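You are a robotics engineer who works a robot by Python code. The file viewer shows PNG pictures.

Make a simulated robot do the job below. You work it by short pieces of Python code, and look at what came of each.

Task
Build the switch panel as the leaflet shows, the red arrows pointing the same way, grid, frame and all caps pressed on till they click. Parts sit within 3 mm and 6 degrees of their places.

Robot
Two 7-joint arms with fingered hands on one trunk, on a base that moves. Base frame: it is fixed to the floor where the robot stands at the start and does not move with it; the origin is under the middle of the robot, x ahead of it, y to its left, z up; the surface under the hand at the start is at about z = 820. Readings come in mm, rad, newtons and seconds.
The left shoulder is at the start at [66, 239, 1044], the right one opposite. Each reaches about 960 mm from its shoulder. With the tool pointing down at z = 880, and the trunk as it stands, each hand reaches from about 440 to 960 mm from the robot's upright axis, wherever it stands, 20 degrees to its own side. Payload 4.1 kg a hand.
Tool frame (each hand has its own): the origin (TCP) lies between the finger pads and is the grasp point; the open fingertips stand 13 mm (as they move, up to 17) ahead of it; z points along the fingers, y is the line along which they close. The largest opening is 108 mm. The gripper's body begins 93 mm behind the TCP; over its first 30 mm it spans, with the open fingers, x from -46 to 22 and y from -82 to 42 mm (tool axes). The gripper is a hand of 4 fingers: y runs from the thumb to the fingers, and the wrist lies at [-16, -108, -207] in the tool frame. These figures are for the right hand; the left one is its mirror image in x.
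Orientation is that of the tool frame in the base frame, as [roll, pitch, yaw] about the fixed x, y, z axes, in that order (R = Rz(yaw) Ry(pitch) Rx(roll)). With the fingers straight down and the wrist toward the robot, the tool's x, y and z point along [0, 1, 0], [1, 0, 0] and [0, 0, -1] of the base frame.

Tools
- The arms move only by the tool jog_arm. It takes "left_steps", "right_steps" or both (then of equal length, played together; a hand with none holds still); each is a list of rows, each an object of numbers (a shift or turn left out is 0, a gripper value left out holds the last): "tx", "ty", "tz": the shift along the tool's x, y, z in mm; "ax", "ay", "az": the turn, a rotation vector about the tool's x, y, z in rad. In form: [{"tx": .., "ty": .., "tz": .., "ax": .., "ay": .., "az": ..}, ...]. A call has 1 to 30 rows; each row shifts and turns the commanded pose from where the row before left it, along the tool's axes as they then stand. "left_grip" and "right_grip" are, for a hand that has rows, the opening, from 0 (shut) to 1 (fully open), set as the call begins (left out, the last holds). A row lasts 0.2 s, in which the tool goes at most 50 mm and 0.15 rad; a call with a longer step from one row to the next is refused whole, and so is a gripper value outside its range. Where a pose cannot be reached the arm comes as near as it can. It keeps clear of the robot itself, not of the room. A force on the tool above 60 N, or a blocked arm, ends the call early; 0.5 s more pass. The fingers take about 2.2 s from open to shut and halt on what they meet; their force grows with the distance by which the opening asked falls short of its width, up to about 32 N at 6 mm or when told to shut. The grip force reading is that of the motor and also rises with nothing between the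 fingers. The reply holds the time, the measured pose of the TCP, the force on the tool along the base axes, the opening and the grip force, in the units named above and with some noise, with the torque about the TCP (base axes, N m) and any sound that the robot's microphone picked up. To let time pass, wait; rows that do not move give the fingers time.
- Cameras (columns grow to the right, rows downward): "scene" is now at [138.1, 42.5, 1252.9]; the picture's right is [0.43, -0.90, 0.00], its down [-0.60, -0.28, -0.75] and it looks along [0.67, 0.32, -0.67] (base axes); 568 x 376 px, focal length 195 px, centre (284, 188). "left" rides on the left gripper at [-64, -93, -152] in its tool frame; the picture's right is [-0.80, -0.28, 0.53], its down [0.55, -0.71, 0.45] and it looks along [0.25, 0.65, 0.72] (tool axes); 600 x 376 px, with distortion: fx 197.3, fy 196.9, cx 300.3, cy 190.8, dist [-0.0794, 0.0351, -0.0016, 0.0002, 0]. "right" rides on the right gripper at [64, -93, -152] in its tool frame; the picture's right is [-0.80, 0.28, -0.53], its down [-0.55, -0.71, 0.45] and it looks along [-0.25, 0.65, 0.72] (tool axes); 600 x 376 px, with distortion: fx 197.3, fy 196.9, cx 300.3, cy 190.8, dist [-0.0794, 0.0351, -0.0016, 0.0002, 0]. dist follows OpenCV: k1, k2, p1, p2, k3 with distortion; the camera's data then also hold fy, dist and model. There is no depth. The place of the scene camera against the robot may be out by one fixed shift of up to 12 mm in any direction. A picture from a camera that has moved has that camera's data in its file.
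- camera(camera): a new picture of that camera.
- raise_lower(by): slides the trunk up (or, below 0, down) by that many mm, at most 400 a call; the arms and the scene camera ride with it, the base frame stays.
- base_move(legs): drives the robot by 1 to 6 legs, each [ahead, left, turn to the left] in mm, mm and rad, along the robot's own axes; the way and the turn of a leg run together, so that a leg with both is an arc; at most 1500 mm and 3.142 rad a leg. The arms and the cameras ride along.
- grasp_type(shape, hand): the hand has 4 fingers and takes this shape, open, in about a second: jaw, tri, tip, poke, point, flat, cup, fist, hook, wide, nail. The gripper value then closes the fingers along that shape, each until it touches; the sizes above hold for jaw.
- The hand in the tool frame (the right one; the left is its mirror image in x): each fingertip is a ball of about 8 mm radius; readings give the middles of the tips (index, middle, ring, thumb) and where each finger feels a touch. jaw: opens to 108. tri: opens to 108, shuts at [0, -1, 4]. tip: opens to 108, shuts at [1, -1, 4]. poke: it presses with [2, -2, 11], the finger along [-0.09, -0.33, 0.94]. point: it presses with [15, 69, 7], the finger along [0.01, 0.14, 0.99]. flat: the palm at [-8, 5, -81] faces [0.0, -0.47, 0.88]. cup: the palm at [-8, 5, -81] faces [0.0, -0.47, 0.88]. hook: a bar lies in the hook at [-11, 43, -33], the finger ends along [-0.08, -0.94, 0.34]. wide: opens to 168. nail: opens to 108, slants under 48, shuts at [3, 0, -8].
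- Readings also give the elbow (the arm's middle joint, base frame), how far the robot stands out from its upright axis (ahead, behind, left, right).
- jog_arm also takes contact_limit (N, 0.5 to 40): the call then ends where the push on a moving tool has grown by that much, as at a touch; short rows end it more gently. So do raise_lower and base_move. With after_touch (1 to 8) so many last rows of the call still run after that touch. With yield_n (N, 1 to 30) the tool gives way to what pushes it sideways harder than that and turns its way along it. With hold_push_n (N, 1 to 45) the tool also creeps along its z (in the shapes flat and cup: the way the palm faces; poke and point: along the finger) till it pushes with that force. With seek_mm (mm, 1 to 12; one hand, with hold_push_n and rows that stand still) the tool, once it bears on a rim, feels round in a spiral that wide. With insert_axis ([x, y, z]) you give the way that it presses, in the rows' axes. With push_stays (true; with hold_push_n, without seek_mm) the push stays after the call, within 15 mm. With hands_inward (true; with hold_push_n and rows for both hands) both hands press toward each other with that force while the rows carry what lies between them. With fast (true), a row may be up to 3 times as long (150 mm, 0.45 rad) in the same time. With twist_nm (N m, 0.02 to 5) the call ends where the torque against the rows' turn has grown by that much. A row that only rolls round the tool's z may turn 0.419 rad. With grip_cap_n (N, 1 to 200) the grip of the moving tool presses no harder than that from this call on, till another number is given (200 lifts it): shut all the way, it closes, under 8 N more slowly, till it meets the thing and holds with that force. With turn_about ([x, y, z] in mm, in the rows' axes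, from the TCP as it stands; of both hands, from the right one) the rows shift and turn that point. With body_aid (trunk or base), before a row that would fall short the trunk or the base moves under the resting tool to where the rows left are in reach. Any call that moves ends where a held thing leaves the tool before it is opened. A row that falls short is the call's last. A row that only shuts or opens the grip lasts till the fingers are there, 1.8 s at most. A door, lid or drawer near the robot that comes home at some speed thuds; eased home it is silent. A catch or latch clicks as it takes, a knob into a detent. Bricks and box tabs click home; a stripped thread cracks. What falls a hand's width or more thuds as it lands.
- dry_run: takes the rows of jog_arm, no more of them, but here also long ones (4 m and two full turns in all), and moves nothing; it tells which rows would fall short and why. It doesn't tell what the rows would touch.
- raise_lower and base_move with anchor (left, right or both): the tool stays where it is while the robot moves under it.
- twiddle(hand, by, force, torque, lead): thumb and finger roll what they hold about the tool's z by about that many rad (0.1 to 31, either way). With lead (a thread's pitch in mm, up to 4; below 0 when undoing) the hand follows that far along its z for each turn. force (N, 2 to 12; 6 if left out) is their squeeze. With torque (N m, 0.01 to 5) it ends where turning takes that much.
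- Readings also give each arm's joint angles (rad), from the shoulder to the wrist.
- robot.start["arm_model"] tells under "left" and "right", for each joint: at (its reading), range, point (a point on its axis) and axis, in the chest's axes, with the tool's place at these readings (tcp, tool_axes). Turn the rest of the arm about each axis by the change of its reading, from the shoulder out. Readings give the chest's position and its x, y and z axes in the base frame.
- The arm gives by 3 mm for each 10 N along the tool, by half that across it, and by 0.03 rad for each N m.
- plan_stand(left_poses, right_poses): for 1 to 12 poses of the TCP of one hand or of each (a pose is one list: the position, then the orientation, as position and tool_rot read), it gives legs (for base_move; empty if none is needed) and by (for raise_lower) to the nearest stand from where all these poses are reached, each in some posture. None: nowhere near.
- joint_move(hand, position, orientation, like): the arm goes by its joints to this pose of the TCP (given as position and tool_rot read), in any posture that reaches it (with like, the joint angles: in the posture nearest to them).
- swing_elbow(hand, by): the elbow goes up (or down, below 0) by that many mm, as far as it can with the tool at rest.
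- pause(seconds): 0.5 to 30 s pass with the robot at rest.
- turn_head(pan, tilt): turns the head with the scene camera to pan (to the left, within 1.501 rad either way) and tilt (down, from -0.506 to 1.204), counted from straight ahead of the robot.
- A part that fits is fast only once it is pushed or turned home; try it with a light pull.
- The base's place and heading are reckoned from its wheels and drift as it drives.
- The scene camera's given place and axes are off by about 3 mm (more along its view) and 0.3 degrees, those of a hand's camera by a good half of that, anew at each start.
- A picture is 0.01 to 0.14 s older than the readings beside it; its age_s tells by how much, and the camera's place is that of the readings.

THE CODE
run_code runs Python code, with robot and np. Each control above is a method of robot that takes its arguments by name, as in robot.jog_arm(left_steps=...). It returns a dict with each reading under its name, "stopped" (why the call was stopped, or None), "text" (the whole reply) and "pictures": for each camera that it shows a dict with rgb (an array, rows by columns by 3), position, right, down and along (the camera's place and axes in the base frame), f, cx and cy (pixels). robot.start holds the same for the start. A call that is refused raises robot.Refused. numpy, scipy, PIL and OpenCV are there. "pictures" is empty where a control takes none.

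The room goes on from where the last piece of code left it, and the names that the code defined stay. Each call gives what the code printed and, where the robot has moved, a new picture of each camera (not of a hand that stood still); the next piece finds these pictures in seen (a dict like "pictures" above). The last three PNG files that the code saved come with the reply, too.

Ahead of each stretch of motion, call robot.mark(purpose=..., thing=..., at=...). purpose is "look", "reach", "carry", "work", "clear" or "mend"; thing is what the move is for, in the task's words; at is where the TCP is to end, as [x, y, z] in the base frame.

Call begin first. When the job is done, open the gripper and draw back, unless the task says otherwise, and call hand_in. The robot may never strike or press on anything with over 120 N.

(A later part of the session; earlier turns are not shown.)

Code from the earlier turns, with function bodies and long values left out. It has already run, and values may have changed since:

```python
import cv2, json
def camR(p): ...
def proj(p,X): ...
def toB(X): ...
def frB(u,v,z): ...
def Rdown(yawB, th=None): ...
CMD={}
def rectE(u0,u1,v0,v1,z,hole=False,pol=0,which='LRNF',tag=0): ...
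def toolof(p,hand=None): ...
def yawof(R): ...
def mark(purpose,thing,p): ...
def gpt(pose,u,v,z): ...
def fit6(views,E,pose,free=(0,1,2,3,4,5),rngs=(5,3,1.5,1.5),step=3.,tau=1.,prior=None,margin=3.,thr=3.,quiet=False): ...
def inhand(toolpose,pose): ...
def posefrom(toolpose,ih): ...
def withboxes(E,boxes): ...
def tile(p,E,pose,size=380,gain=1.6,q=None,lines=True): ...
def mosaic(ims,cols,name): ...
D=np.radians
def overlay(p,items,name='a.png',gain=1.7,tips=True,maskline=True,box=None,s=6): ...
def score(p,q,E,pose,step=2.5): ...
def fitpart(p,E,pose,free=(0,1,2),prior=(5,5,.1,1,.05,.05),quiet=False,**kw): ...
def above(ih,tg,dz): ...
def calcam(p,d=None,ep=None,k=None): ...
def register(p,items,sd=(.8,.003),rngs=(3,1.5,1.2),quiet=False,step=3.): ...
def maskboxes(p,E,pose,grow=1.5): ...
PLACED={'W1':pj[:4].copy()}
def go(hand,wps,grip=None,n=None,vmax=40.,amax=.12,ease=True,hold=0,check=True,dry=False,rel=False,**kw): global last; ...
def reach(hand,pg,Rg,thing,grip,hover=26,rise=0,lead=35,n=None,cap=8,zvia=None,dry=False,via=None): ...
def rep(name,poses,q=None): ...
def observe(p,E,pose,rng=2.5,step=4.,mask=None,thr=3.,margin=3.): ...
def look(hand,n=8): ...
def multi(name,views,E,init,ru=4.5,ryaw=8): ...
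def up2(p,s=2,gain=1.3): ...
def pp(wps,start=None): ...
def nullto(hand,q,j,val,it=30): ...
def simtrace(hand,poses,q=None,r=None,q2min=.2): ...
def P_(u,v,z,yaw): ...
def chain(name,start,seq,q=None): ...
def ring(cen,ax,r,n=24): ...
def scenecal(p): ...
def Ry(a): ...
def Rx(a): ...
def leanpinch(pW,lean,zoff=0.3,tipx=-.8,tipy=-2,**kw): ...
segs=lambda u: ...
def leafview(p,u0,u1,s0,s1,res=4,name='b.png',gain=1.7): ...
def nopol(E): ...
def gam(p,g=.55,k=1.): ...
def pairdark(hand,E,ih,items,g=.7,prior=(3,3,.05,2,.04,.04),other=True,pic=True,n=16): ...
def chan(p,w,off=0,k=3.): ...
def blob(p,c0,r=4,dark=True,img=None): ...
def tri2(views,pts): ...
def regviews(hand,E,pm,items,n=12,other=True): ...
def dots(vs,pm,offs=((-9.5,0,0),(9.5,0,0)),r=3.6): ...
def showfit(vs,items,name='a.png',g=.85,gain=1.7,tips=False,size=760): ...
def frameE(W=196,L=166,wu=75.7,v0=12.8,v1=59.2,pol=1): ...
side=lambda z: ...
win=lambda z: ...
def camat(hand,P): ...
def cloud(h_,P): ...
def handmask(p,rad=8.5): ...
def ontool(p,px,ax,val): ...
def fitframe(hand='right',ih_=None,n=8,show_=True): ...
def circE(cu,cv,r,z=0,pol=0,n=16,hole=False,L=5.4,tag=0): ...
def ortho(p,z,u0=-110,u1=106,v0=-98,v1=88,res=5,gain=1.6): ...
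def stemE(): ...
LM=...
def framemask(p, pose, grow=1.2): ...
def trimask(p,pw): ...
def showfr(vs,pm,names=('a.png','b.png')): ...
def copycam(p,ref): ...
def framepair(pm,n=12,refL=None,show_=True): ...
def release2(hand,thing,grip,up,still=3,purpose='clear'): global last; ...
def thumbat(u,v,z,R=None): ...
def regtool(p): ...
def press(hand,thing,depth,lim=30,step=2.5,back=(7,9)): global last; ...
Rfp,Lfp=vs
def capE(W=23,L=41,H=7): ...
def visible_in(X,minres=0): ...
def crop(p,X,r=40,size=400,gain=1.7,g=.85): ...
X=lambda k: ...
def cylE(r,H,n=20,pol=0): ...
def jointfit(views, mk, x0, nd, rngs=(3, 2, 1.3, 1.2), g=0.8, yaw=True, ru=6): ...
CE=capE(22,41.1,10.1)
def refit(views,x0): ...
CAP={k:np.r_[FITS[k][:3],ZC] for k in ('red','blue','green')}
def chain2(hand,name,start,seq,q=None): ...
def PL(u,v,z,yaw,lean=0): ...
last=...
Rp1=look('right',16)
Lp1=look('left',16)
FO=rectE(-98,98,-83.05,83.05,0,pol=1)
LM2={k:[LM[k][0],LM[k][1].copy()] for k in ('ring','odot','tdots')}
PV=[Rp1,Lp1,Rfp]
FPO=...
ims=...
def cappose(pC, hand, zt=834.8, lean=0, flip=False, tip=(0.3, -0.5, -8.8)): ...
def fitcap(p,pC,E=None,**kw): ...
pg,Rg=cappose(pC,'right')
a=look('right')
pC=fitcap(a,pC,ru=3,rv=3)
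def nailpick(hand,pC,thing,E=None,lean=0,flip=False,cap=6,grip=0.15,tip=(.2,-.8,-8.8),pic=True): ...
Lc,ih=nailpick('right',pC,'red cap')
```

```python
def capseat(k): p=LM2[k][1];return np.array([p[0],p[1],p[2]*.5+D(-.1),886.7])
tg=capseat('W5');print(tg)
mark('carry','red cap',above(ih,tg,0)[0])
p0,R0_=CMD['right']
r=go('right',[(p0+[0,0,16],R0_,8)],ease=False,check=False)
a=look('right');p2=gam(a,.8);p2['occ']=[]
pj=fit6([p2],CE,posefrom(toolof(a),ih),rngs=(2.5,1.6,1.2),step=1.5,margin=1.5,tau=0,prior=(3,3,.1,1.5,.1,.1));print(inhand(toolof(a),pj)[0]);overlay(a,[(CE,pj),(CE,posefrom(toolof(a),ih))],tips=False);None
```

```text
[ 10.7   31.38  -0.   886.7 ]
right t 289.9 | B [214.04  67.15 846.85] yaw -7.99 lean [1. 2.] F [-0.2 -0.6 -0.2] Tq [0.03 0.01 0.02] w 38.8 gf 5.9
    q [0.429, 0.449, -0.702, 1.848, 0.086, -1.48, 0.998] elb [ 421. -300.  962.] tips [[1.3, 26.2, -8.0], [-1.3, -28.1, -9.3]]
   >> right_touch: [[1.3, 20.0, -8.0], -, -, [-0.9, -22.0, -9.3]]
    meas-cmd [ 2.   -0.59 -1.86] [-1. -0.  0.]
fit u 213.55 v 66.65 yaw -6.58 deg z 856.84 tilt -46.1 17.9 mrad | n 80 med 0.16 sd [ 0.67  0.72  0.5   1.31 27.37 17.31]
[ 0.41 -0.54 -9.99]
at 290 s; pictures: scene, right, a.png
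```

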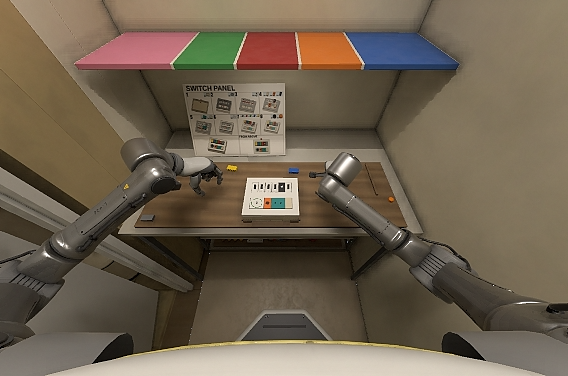

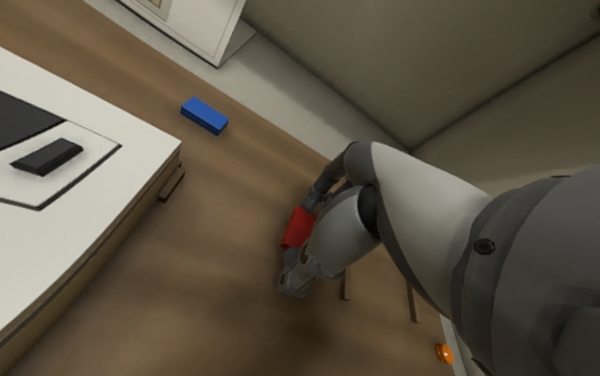

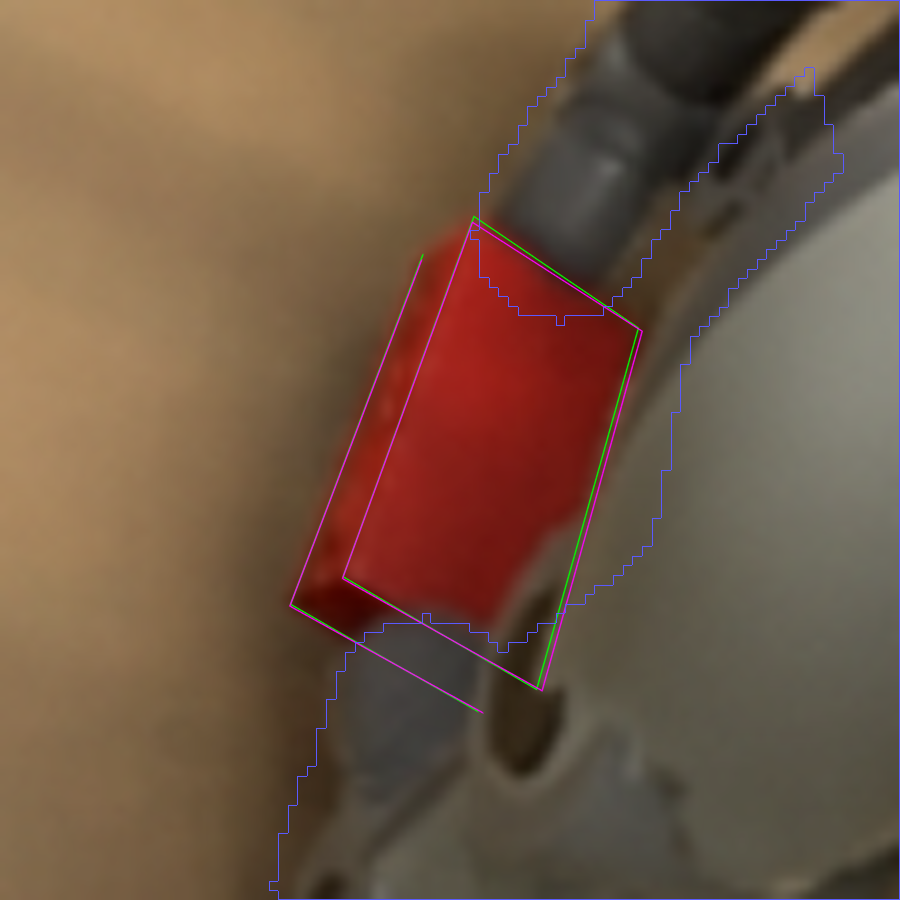

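```python
PLCAPS=[]
def capcarry(hand,ih,tg,thing,lo=8.5,hi=19,via=None,dry=False,first=None):
    p0,R0_=CMD[hand];h1=above(ih,tg,hi);h2=above(ih,tg,lo);d=h1[0]-p0;d[2]=0;d/=np.linalg.norm(d)
    p1=p0+12*d;p1[2]=h1[0][2]+2
    wps=(first or [])+[(p1,R0_,22)]+(via or [])+[(h1[0]-22*d+[0,0,3],h1[1]),(h1[0],h1[1],16),(h2[0],h2[1],5)]
    if not dry: mark('carry',thing,above(ih,tg,0)[0])
    return go(hand,wps,hold=1,dry=dry)
def nailmask(p,pw,rad=9.):
    q=calcam(p);tp,tR=toolof(pw);sx=-1 if pw['hand']=='left' else 1;mk=np.zeros((376,600),np.uint8)
    def ball(P,r):
        P=tp+tR@P;cc=camR(q)@(P-q['position'])
        if cc[2]>20 and np.hypot(cc[0],cc[1])<2*cc[2]:
            a=proj(q,P);cv2.circle(mk,(int(round(a[0])),int(round(a[1]))),int(round(r*200/cc[2]*.95)),1,-1)
    for i,rt in ((0,np.array([10*sx,45,-75.])),(3,np.array([-3*sx,-30,-75.]))):
        t_=pw['tips'][i];j=t_+(np.array([0,14,-9.]) if i==0 else np.array([-1*sx,-23,-12.]));r2=rad+(1 if i==0 else 4)
        for f_ in np.linspace(0,1,8): ball(t_+f_*(j-t_),rad+f_*(r2-rad))
        for f_ in np.linspace(0,1.6,24): ball(j+f_*(rt-j),r2+(8+6*(i==3))*f_)
    for f_ in np.linspace(0,1,8): ball(np.array([-15*sx,10,-60-100*f_]),26+10*f_)
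    return mk>0
REF={'left':Lp1,'right':None}
def regpanel(hand,E,pm,n=12,useref=True,skip=()):
    oh='right' if hand=='left' else 'left'
    a=look(hand,n);b=look(oh,n);pm=pm(a) if callable(pm) else pm
    b['mask']|=nailmask(b,a);vs=[a,b]
    if useref and REF[oh] is not None: copycam(b,REF[oh])
    for p in vs:
        p['occ']=[];m0=p['mask'];p['mask']=m0.copy()
        for E_,ps in PLCAPS+([(E,pm)] if E is not None else []): p['mask']|=maskboxes(p,E_,ps,2.5)
        register(p,[(FO,FPO)]+[(E_,ps) for k,(E_,ps) in LM2.items() if k not in skip],rngs=(1.5,1.2) if 'd' in p else (3,2,1.4,1.2),step=2,sd=(1.,.003));p['mask']=m0;p['occ']=list(PLCAPS)
    REF[oh]=b;return vs,pm
def fitheld(vs,E,pm,prior=(3,3,.06,1.5,.06,.05),g=.8,pic=True,sr=1.5):
    gs=[gam(p,g) for p in vs];best=[]
    for du in np.arange(-sr,sr+.1,1.5):
        for dv in np.arange(-sr,sr+.1,1.5):
            ps=np.r_[pm,np.zeros(6-len(pm))];ps[0]+=du;ps[1]+=dv;best.append((sum(score(p,calcam(p),E,ps) for p in gs),ps))
    ps=max(best,key=lambda x:x[0])[1]
    pj=fit6(gs,E,ps,rngs=(2.2,1.6,1.2,1.1),step=1.2,margin=1.5,tau=0,prior=prior,thr=2)
    if pic: showfit(vs,[(E,pj)]+[(E_,ps) for k,(E_,ps) in LM2.items() if k[0]=='W'][:0],gain=1.45)
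    return pj
r=capcarry('right',ih,tg,'red cap')
vs,pm=regpanel('right',CE,lambda a:posefrom(toolof(a),ih));print('pred',pm)
pj=fitheld(vs,CE,pm);print(tg)
```

```text
right sim: err 0.0 limit margin 0.31 q [ 0.6   0.14 -0.92  1.76 -0.01 -1.67  1.1 ] elbow [ 290. -248.  966.] hand[R,L,shelf,table,leaf] [267. 459. 197.   0. 106.] elb [121. 831. 481. 156. 508.] rows 13
right t 293.0 | B [  9.65  31.79 883.31] yaw -1.11 lean [-4.  5.] F [ 0.4 -1.2  0.2] Tq [0.01 0.01 0.01] w 38.7 gf 5.5
    q [0.66, 0.209, -1.004, 1.787, 0.065, -1.662, 1.211] elb [ 313. -231.  983.] tips [[1.3, 26.2, -8.0], [-1.3, -28.1, -9.3]]
   >> right_touch: [[1.1, 19.9, -8.6], -, -, [-0.9, -22.1, -8.5]]
    meas-cmd [-1.31 -0.44 -1.7 ] [-3.  3.  0.]
reg right [ 0.33  1.13 -0.23] [-2.45 -3.29 -0.07] n 343 med 0.09
reg left [ 0.73  0.88 -1.06] [0.38 2.62 1.21] n 442 med 0.10
pred [  9.43  30.91  -0.   893.5   -0.     0.  ]
fit u 8.00 v 29.01 yaw -1.03 deg z 893.71 tilt 36.7 -30.4 mrad | n 202 med 0.32 sd [ 0.16  0.24  0.43  0.25 11.06 10.56]
[ 10.7   31.38  -0.   886.7 ]
at 293 s; pictures: scene, right, a.png
```

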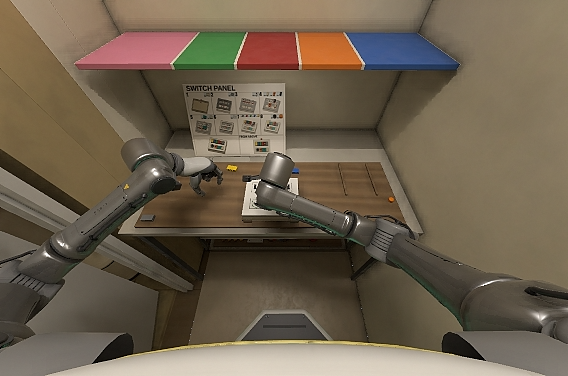

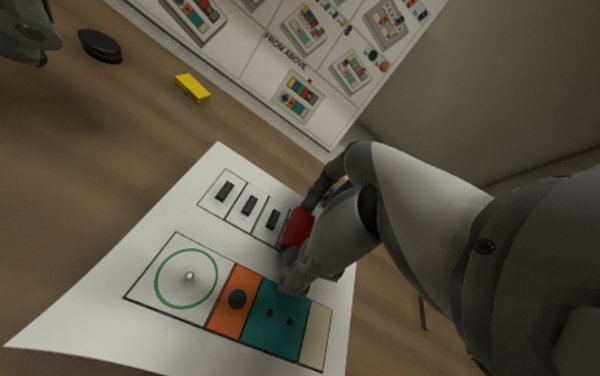

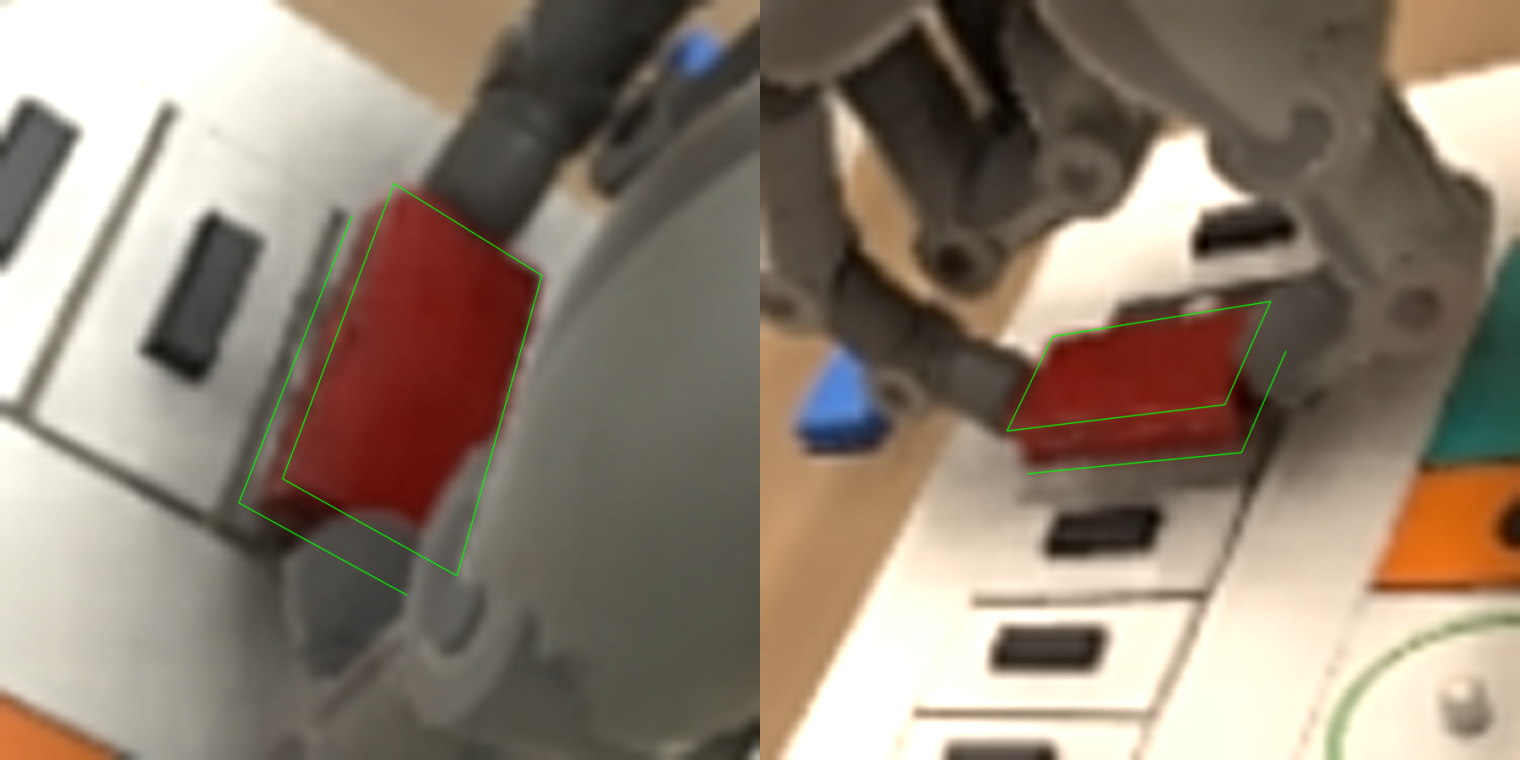

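```python
def sample(p,X,r=1):
    a=np.round(proj(calcam(p),X)).astype(int);return p['rgbf'][a[1]-r:a[1]+r+1,a[0]-r:a[0]+r+1].reshape(-1,3).mean(0)
def chroma(p,pm,npt=(-40,-5)):
    c_=sample(p,gpt(pm,0,4,0));n_=sample(p,frB(npt[0],npt[1],876.3));n_=n_/np.linalg.norm(n_)
    w=c_-n_*(c_@n_);w=w/(w@c_);return chan(p,w,0.12,150.)
def silE(W=22,L=41.1,H=10.1):
    return withboxes(rectE(-W/2,W/2,-L/2,L/2,0,pol=1)+rectE(-W/2,W/2,-L/2,L/2,-H,pol=1,tag=2),[(-W/2,W/2,-L/2,L/2,-H,0)])
CS=silE()
def fitchroma(vs,E,pm,prior=(3,3,.06,1.5,.06,.05),sr=1.5,npt=(-40,-5)):
    cs=[chroma(p,pm,npt) for p in vs];best=[]
    for du in np.arange(-sr,sr+.1,1.5):
        for dv in np.arange(-sr,sr+.1,1.5):
            ps=np.r_[pm,np.zeros(6-len(pm))];ps[0]+=du;ps[1]+=dv;best.append((sum(score(p,calcam(p),E,ps) for p in cs),ps))
    ps=max(best,key=lambda x:x[0])[1]
    pj=fit6(cs,E,ps,rngs=(2.2,1.6,1.2,1.1),step=1.2,margin=1.5,tau=0,prior=prior,thr=3)
    ims=[overlay(p,[(E,pj)],None,gain=g_,tips=False,maskline=False) for p,g_ in zip(cs+[gam(p,.8) for p in vs],(1,1,1.5,1.3))]
    mosaic([cv2.resize(i[150:750,150:750],(600,600),interpolation=cv2.INTER_AREA) for i in ims],2,'a.png');return pj
pj=fitchroma(vs,CS,pm);print(inhand(regtool(vs[0]),pj)[0],ih[0],posefrom(regtool(vs[0]),ih))
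```

```text
fit u 9.91 v 29.72 yaw 0.23 deg z 892.51 tilt -40.0 -6.0 mrad | n 167 med 0.17 sd [ 0.16  0.21  0.45  0.21 10.22  9.12]
[ 0.31 -0.63 -9.83] [  0.25  -0.83 -10.2 ] [  9.97  29.52  -0.   892.88  -0.    -0.  ]
at 293 s; pictures: a.png
```

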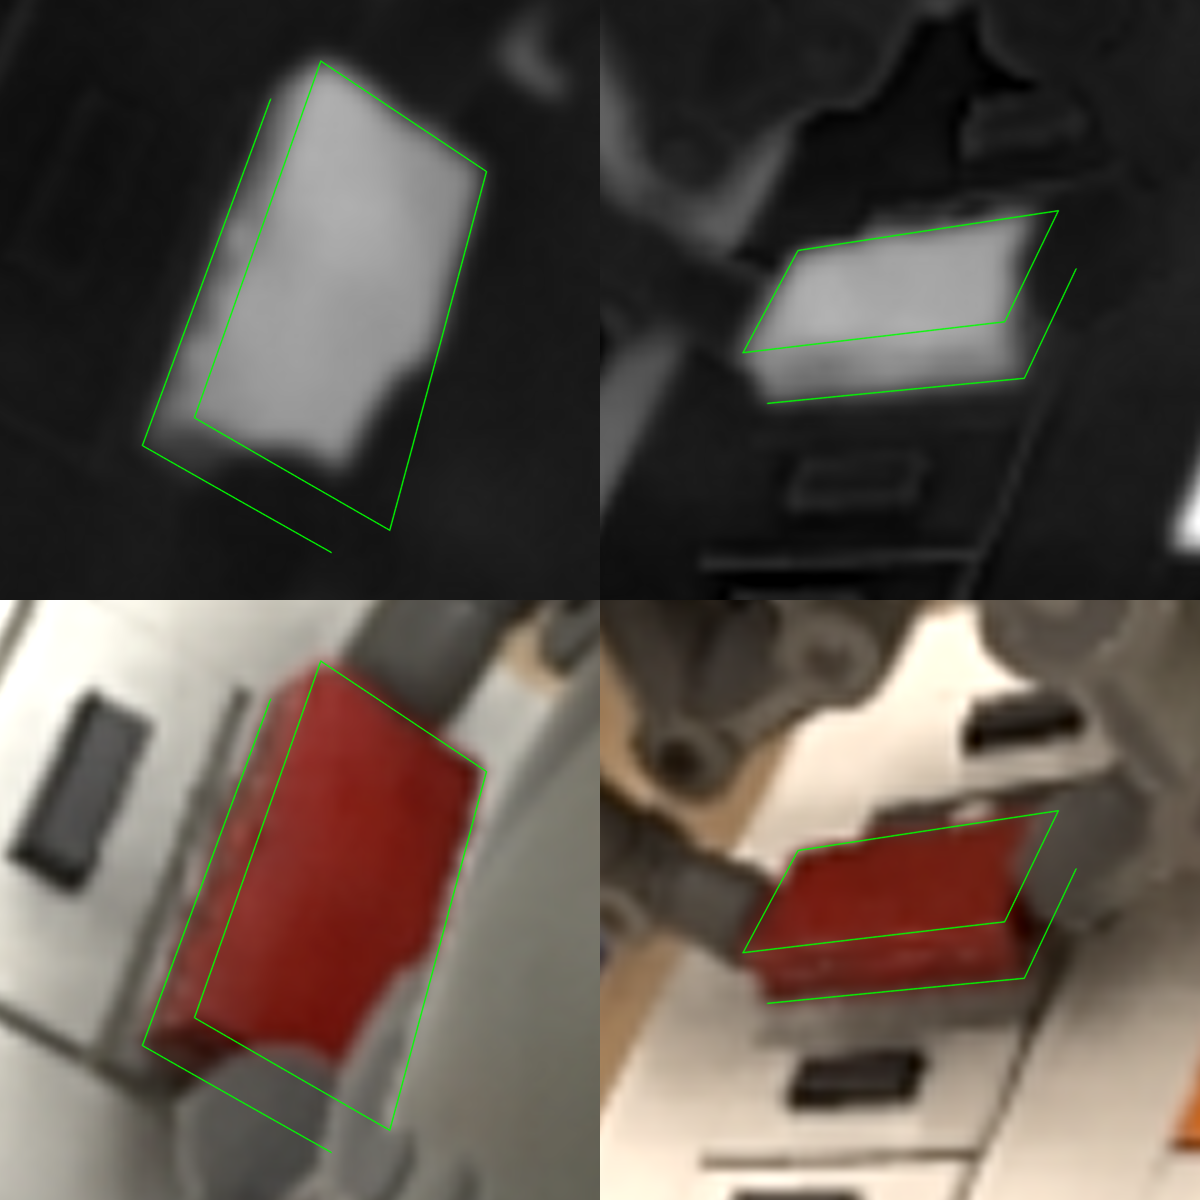

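```python
def capinsert(hand,a,pj,tg,lim=3,end=-1.5,top=5.8):
    ih=inhand(toolof(a),pj);dz1=min(pj[3]-tg[3],top+.8)
    w1=above(ih,tg,dz1);w2=above(ih,tg,end)
    go(hand,[(w1[0],w1[1],1.),(w2[0],w2[1],1.4)],ease=False,rel=True,check=False,contact_limit=lim);return ih
ihr=ih
pj_=np.array([9.94,29.62,D(.1),892.7,-.015,-.003])
ih=capinsert('right',vs[0],pj_,tg)
vs,pm=regpanel('right',CE,lambda a:posefrom(toolof(a),ih));pm=posefrom(regtool(vs[0]),ihr);print('pred',pm)
pj=fitchroma(vs,CS,pm);print(tg)
```

```text
right t 295.3 | B [ 11.61  34.21 878.22] yaw -1.56 lean [11.  4.] F [-0.1 -1.3  0. ] Tq [ 0.03  0.01 -0.05] w 38.7 gf 5.6
    q [0.661, 0.202, -1.009, 1.765, 0.056, -1.662, 1.215] elb [ 311. -227.  981.] tips [[1.3, 26.2, -8.0], [-1.1, -27.0, -9.7]]
   >> right_touch: [[1.3, 19.9, -7.6], -, -, [-1.4, -21.3, -9.8]]
   >> heard: snap
   >> stopped in row 8 (right hand): the force on the tool changed by as much as was asked; the commanded pose now lies on the row's line, as far along as the tool got
reg right [-0.88  0.87 -0.51] [-3.7  -2.93  0.44] n 326 med 0.10
reg left [ 0.72  0.9  -1.04] [0.44 2.64 1.23] n 431 med 0.10
pred [ 10.74  31.45  -0.01 887.41   0.01  -0.  ]
fit u 10.01 v 31.07 yaw 0.65 deg z 888.26 tilt -29.4 -8.8 mrad | n 183 med 0.22 sd [ 0.17  0.23  0.48  0.23 10.27 10.84]
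[ 10.7   31.38  -0.   886.7 ]
at 295 s; pictures: scene, right, a.png
```

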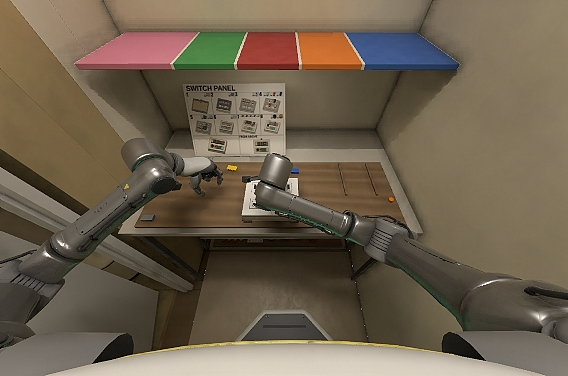

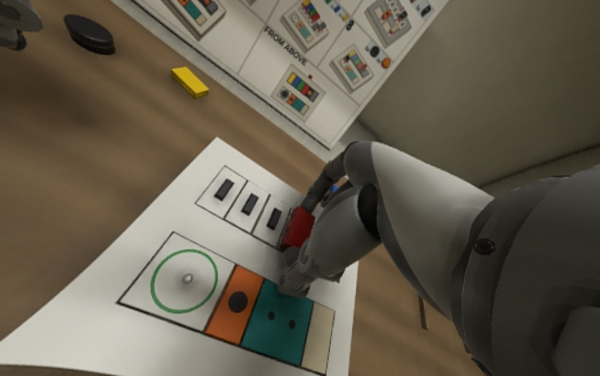

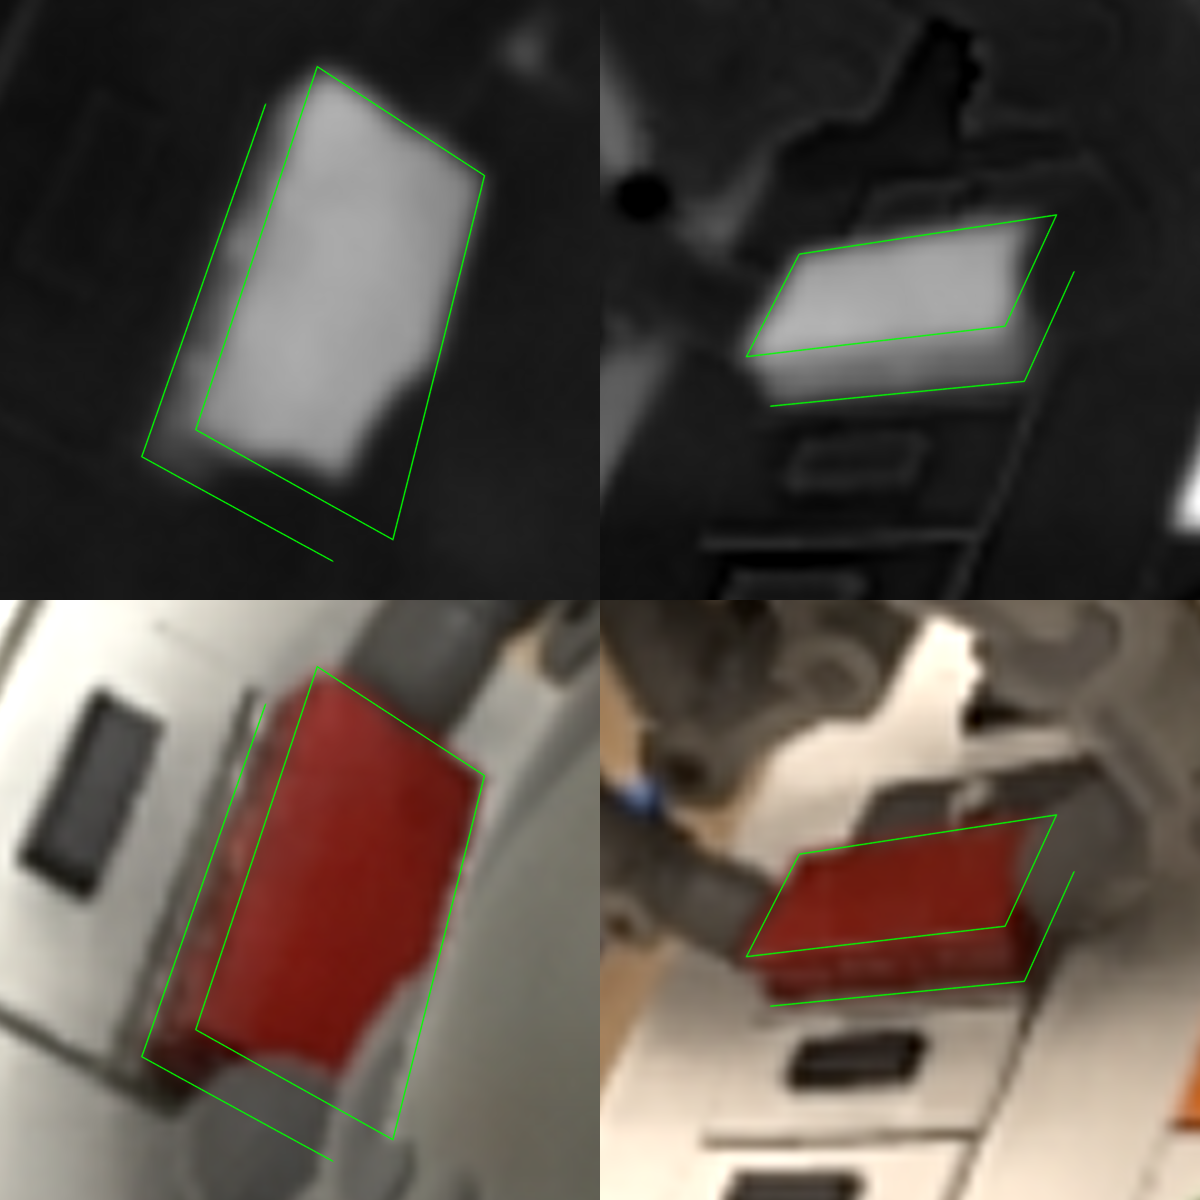

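```python
def pull(hand,thing,dist=3.5,lim=2,step=.7):
    p0,R0_=CMD[hand];mark('work',thing,p0+[0,0,1.5])
    return go(hand,[(p0+[0,0,dist],R0_,step)],ease=False,check=False,contact_limit=lim,hold=0)
r=pull('right','red cap')
print(robot.pause(seconds=.5)['text'].split('right_mean')[1][:60]) if False else None
vs,pm=regpanel('right',CE,pj);print('tool-based',posefrom(regtool(vs[0]),ihr))
pj2=fitchroma(vs,CS,pj)
```

```text
right t 296.8 | B [ 12.35  34.44 878.39] yaw -1.49 lean [13.  3.] F [-0.6 -1.2 -0.3] Tq [ 0.05 -0.03 -0.02] w 38.5 gf 6.0
    q [0.661, 0.202, -1.007, 1.766, 0.056, -1.663, 1.213] elb [ 311. -227.  981.] tips [[1.3, 26.2, -8.0], [-0.8, -28.1, -8.6]]
   >> right_touch: [[1.0, 20.4, -7.7], -, -, [-1.0, -21.9, -8.4]]
   >> stopped in row 5 (right hand): the force on the tool changed by as much as was asked; the commanded pose now lies on the row's line, as far along as the tool got
reg right [-0.85  0.39 -1.45] [-3.33 -3.22  2.42] n 327 med 0.10
reg left [ 0.8   0.93 -1.19] [0.35 2.6  1.17] n 435 med 0.11
tool-based [ 10.84  31.45  -0.01 888.43   0.01  -0.  ]
fit u 10.00 v 30.90 yaw -0.37 deg z 888.60 tilt -24.8 -12.8 mrad | n 190 med 0.25 sd [ 0.17  0.23  0.51  0.23 10.27 11.07]
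at 297 s; pictures: scene, a.png
```

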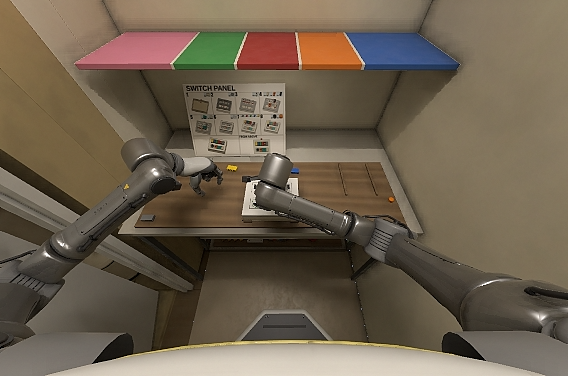

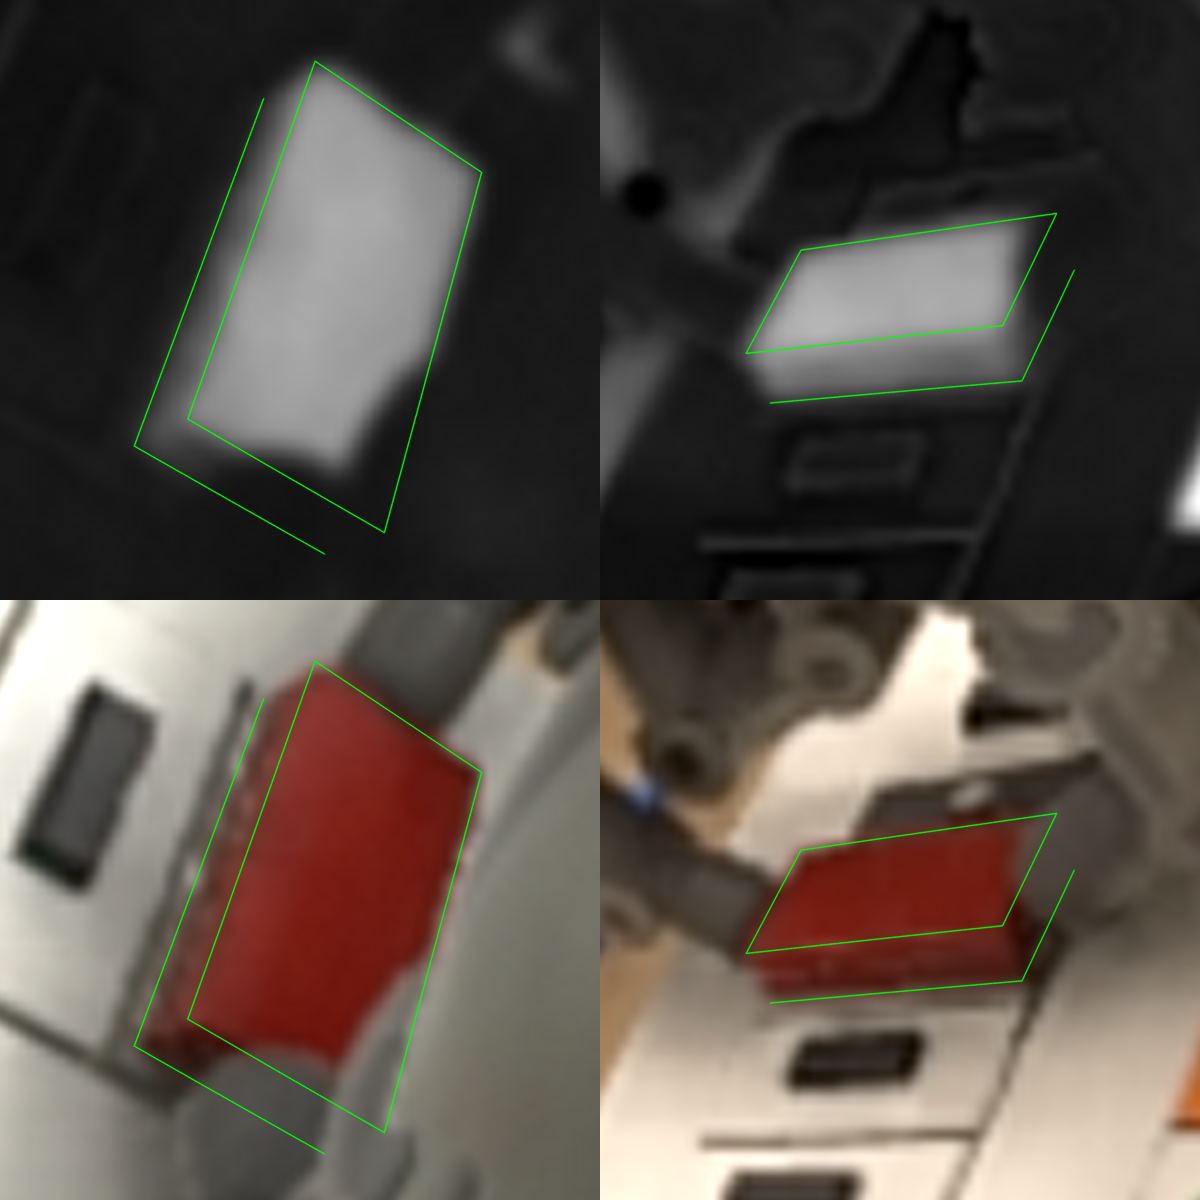

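```python
r=release2('right','red cap',0.44,22,still=2)
vs,pm=regpanel('right',CE,np.r_[tg[:3],887.7]);pj=fitchroma(vs,CS,np.r_[tg[:3],887.7],prior=(3,3,.06,1.5,.02,.02));print(tg)
PLCAPS.append((CE,pj[:4].copy()));PLACED['red']=pj[:4].copy()
```

```text
right t 298.9 | B [ 11.67  33.98 900.26] yaw -1.60 lean [12.  2.] F [ 0.7 -0.8 -0.6] Tq [-0.01  0.03 -0.03] w 48.1 gf 0.0
    q [0.719, 0.234, -1.026, 1.812, 0.119, -1.709, 1.253] elb [ 312. -213.  998.] tips [[0.3, 30.8, -8.0], [-1.6, -31.8, -8.8]]
reg right [-0.04  0.34 -0.66] [-0.84 -2.39  1.07] n 352 med 0.09
reg left [ 0.75  0.96 -0.97] [0.82 2.66 1.42] n 471 med 0.09
fit u 10.51 v 31.07 yaw -0.15 deg z 887.84 tilt -9.1 -2.6 mrad | n 245 med 0.12 sd [0.14 0.14 0.42 0.2  8.05 6.12]
[ 10.7   31.38  -0.   886.7 ]
at 299 s; pictures: scene, right, a.png
```

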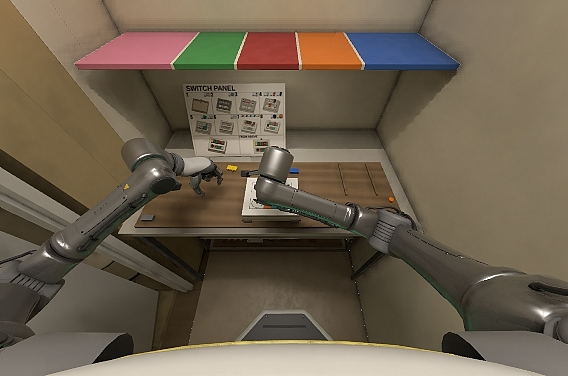

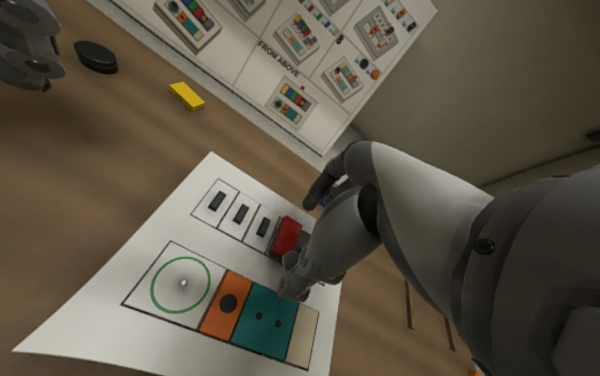

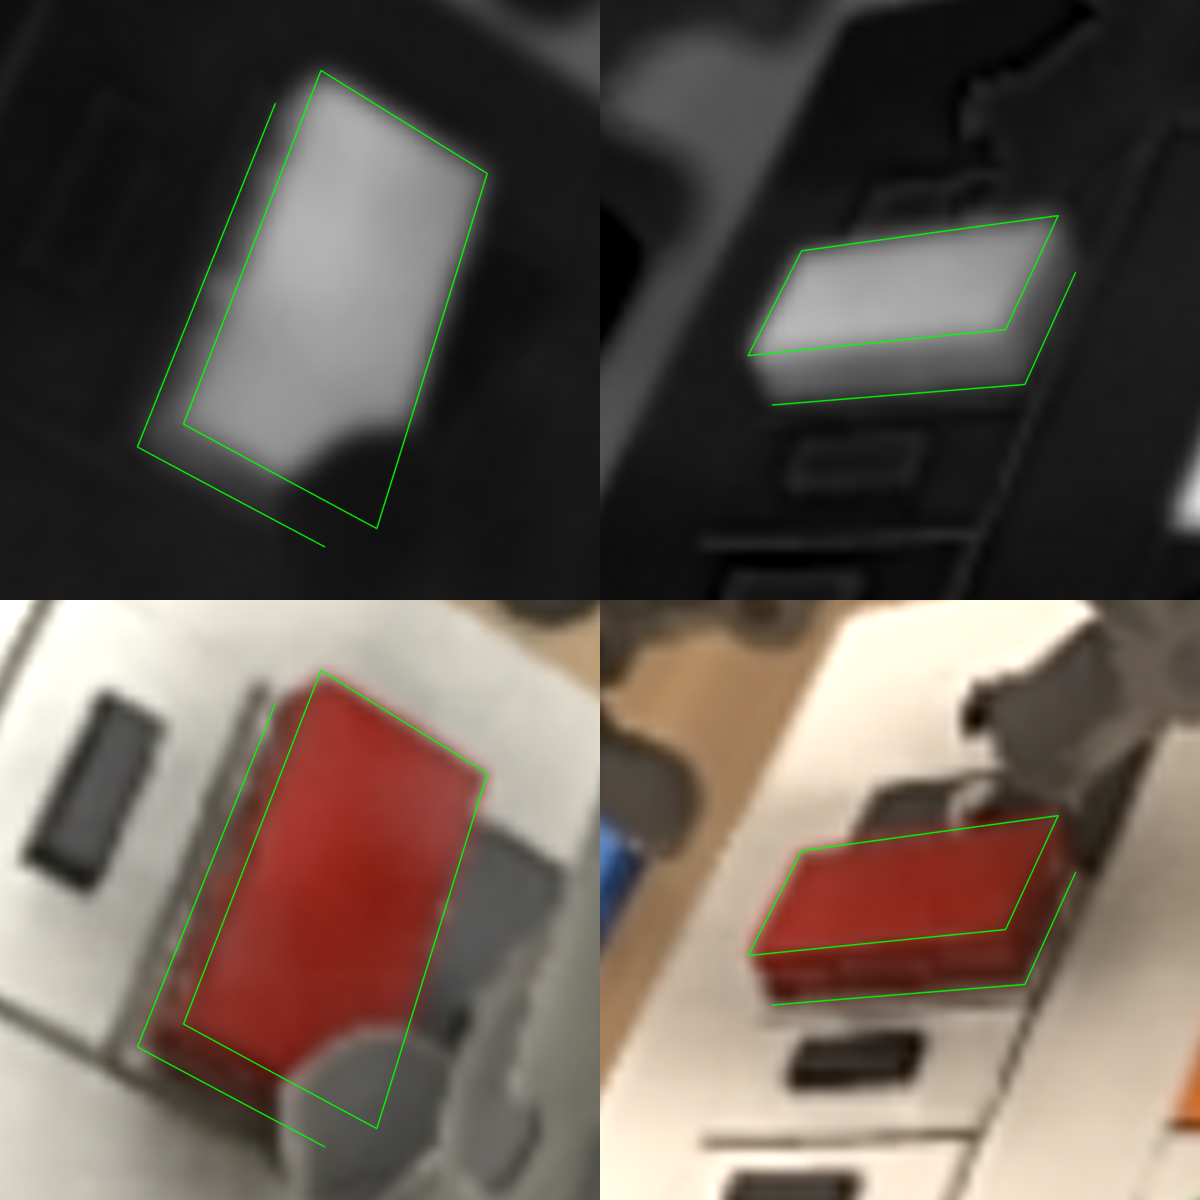

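```python
def capseat(k): p=LM2[k][1];return np.array([p[0],p[1],p[2]*.5+D(-.1),887.7])
pC=CAP['blue'].copy();pg,Rg=cappose(pC,'right');p0,R0_=CMD['right']
via=[PL(62,118,897,66)]
poses=reach('right',pg,Rg,'blue cap',0.43,hover=24,zvia=48,lead=12,cap=6,via=via,dry=True)
q,E,em,lm=simtrace('right',poses);print(E[:,0].round());print(np.array([np.r_[toB(p),np.degrees(yawof(R))] for p,R in poses]).round())
assert E[:,0].max()<440
r=reach('right',pg,Rg,'blue cap',0.43,hover=24,zvia=48,lead=12,cap=6,via=via)
a=look('right');pC=fitcap(a,pC,ru=3,rv=3);overlay(a,[(CE,pC)]);None
```

```text
right sim: err 0.0 limit margin 0.32 q [ 1.05  0.48 -1.02  1.19  1.59 -1.05 -0.83] elbow [ 376. -130. 1127.] hand[R,L,shelf,table,leaf] [350. 462. 185.   0.  57.] elb [122. 861. 313. 158. 489.] rows 19
[321. 332. 349. 364. 378. 390. 400. 409. 415. 418. 418. 415. 408. 396. 384. 379. 377. 376. 376.]
[[ 13.  36. 900.   0.]
 [ 17.  42. 900.   5.]
 [ 22.  50. 900.  11.]
 [ 26.  58. 899.  18.]
 [ 31.  66. 899.  24.]
 [ 36.  74. 899.  31.]
 [ 41.  82. 898.  37.]
 [ 46.  90. 898.  44.]
 [ 50.  99. 898.  50.]
 [ 55. 107. 897.  57.]
 [ 60. 115. 897.  63.]
 [ 65. 122. 894.  70.]
 [ 71. 130. 890.  76.]
 [ 77. 137. 885.  83.]
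 [ 83. 147. 876.  86.]
 [ 86. 151. 866.  86.]
 [ 86. 151. 861.  86.]
 [ 86. 151. 859.  86.]
 [ 86. 151. 859.  86.]]
right sim: err 0.0 limit margin 0.32 q [ 1.05  0.48 -1.02  1.19  1.59 -1.05 -0.83] elbow [ 376. -130. 1127.] hand[R,L,shelf,table,leaf] [350. 462. 185.   0.  57.] elb [122. 861. 313. 158. 489.] rows 19
right t 302.8 | B [ 87.29 151.29 858.32] yaw 86.23 lean [1. 2.] F [ 1.1  0.1 -0.3] Tq [-0.   -0.01  0.03] w 47.3 gf 0.0
    q [1.033, 0.478, -0.991, 1.203, 1.557, -1.058, -0.819] elb [ 376. -135. 1122.] tips [[0.3, 30.8, -8.0], [-1.6, -31.8, -8.8]]
    meas-cmd [ 1.34  0.37 -0.48] [ 0. -2.  2.]
fit u 87.72 v 152.03 yaw 86.56 deg z 842.90 tilt 0.0 0.0 mrad | n 103 med 0.10 sd [0.12 0.07 0.35 0.   0.   0.  ]
at 303 s; pictures: scene, right, a.png
```

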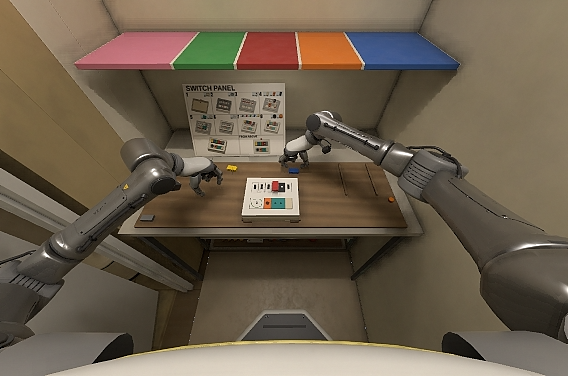

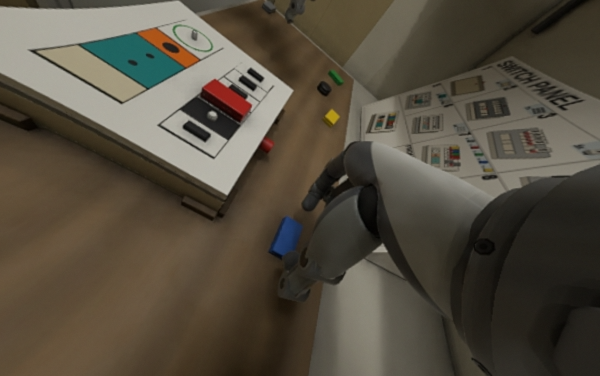

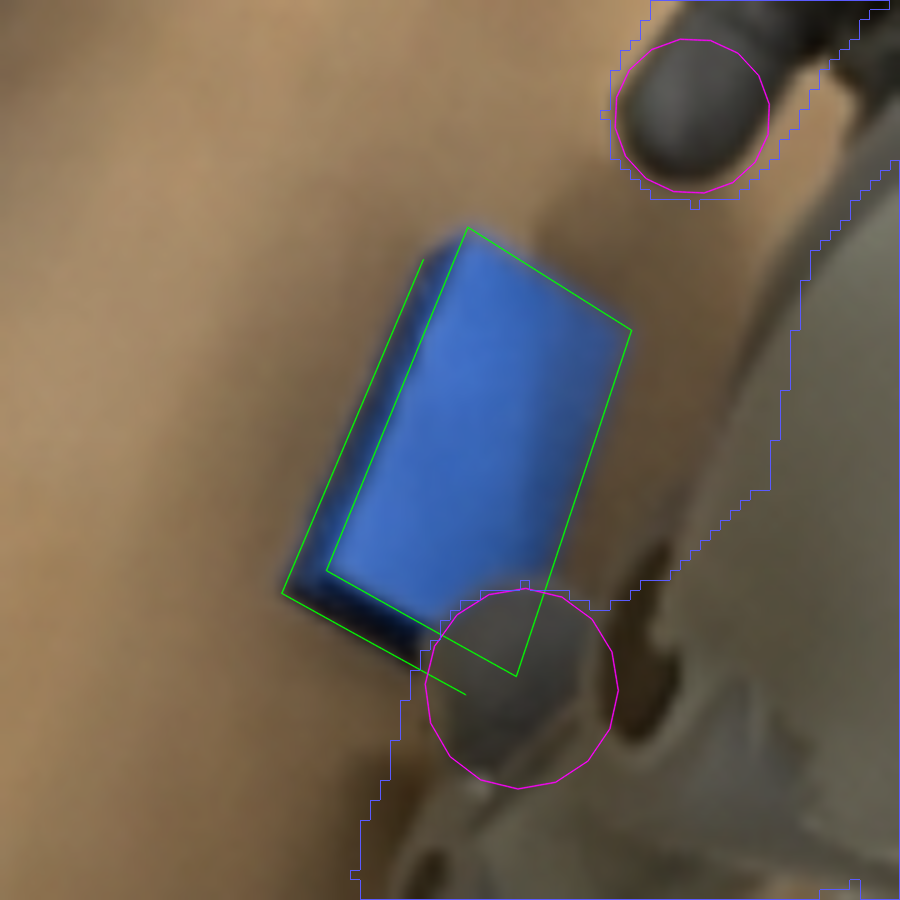

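```python
Rbl=a
Lc,ih=nailpick('right',pC,'blue cap')
tg=capseat('W2');p0,R0_=CMD['right']
poses=capcarry('right',ih,tg,'blue cap',first=[(p0+[0,0,16],R0_,9)],dry=True,hi=20)
q,E,em,lm=simtrace('right',poses);print(E[:,0].round());print(np.array([np.r_[toB(p),np.degrees(yawof(R))] for p,R in poses]).round())
```

```text
right t 305.3 | B [ 86.28 150.84 832.98] yaw 86.60 lean [ 2. -2.] F [ 1.1 -0.1  1.2] Tq [-0.01  0.07  0.04] w 47.3 gf 0.0
    q [1.018, 0.435, -0.99, 1.119, 1.56, -1.049, -0.888] elb [ 364. -136. 1114.] tips [[0.3, 30.8, -8.0], [-1.6, -31.8, -8.8]]
   >> right_touch: [[3.9, 29.2, 0.4], -, -, -]
   >> stopped in row 10 (right hand): the force on the tool changed by as much as was asked; the commanded pose now lies on the row's line, as far along as the tool got
fit u 86.93 v 150.10 yaw 86.63 deg z 842.90 tilt 0.0 0.0 mrad | n 100 med 0.14 sd [0.12 0.07 0.35 0.   0.   0.  ]
before closing [ 0.72 -0.71 -9.91]
right t 307.1 | B [ 85.47 150.81 832.08] yaw 86.59 lean [-1. -2.] F [-0.1  0.3  4.7] Tq [-0.02  0.1  -0.03] w 38.8 gf 6.1
    q [1.018, 0.431, -0.988, 1.114, 1.56, -1.047, -0.894] elb [ 362. -134. 1110.] tips [[0.9, 25.7, -7.3], [-0.9, -28.2, -8.2]]
   >> right_mean force: [0.05, 0.75, 2.3]
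   >> right_touch: [[1.9, 22.3, -5.0], -, -, [-0.7, -21.3, -8.9]]
fit u 86.08 v 149.55 yaw 87.48 deg z 842.90 tilt 0.0 0.0 mrad | n 85 med 0.12 sd [0.17 0.07 0.35 0.   0.   0.  ]
in hand [  1.25  -0.68 -10.82]
right sim: err 0.0 limit margin 0.32 q [ 0.79  0.16 -1.12  1.69  0.15 -1.66  1.35] elbow [ 282. -197. 1010.] hand[R,L,shelf,table,leaf] [350. 409. 183.   0.  45.] elb [131. 821. 314. 161. 485.] rows 25
[361. 363. 366. 373. 381. 389. 399. 406. 409. 409. 405. 397. 387. 375. 361. 344. 327. 308. 294. 291. 291. 291. 291. 291. 291.]
[[ 85. 151. 834.  87.]
 [ 85. 151. 838.  87.]
 [ 85. 151. 846.  87.]
 [ 83. 148. 863.  87.]
 [ 79. 145. 884.  87.]
 [ 74. 140. 899.  85.]
 [ 67. 133. 899.  78.]
 [ 59. 126. 899.  71.]
 [ 52. 118. 899.  65.]
 [ 44. 111. 899.  58.]
 [ 36. 104. 899.  51.]
 [ 29.  97. 899.  44.]
 [ 21.  89. 899.  38.]
 [ 13.  82. 900.  31.]
 [  6.  75. 900.  24.]
 [ -2.  68. 900.  18.]
 [-10.  60. 900.  11.]
 [-17.  53. 900.   4.]
 [-26.  45. 899.  -1.]
 [-37.  34. 897.  -1.]
 [-39.  32. 893.  -1.]
 [-39.  32. 889.  -1.]
 [-39.  32. 886.  -1.]
 [-39.  32. 885.  -1.]
 [-39.  32. 885.  -1.]]
at 307 s; pictures: scene, right, a.png
```

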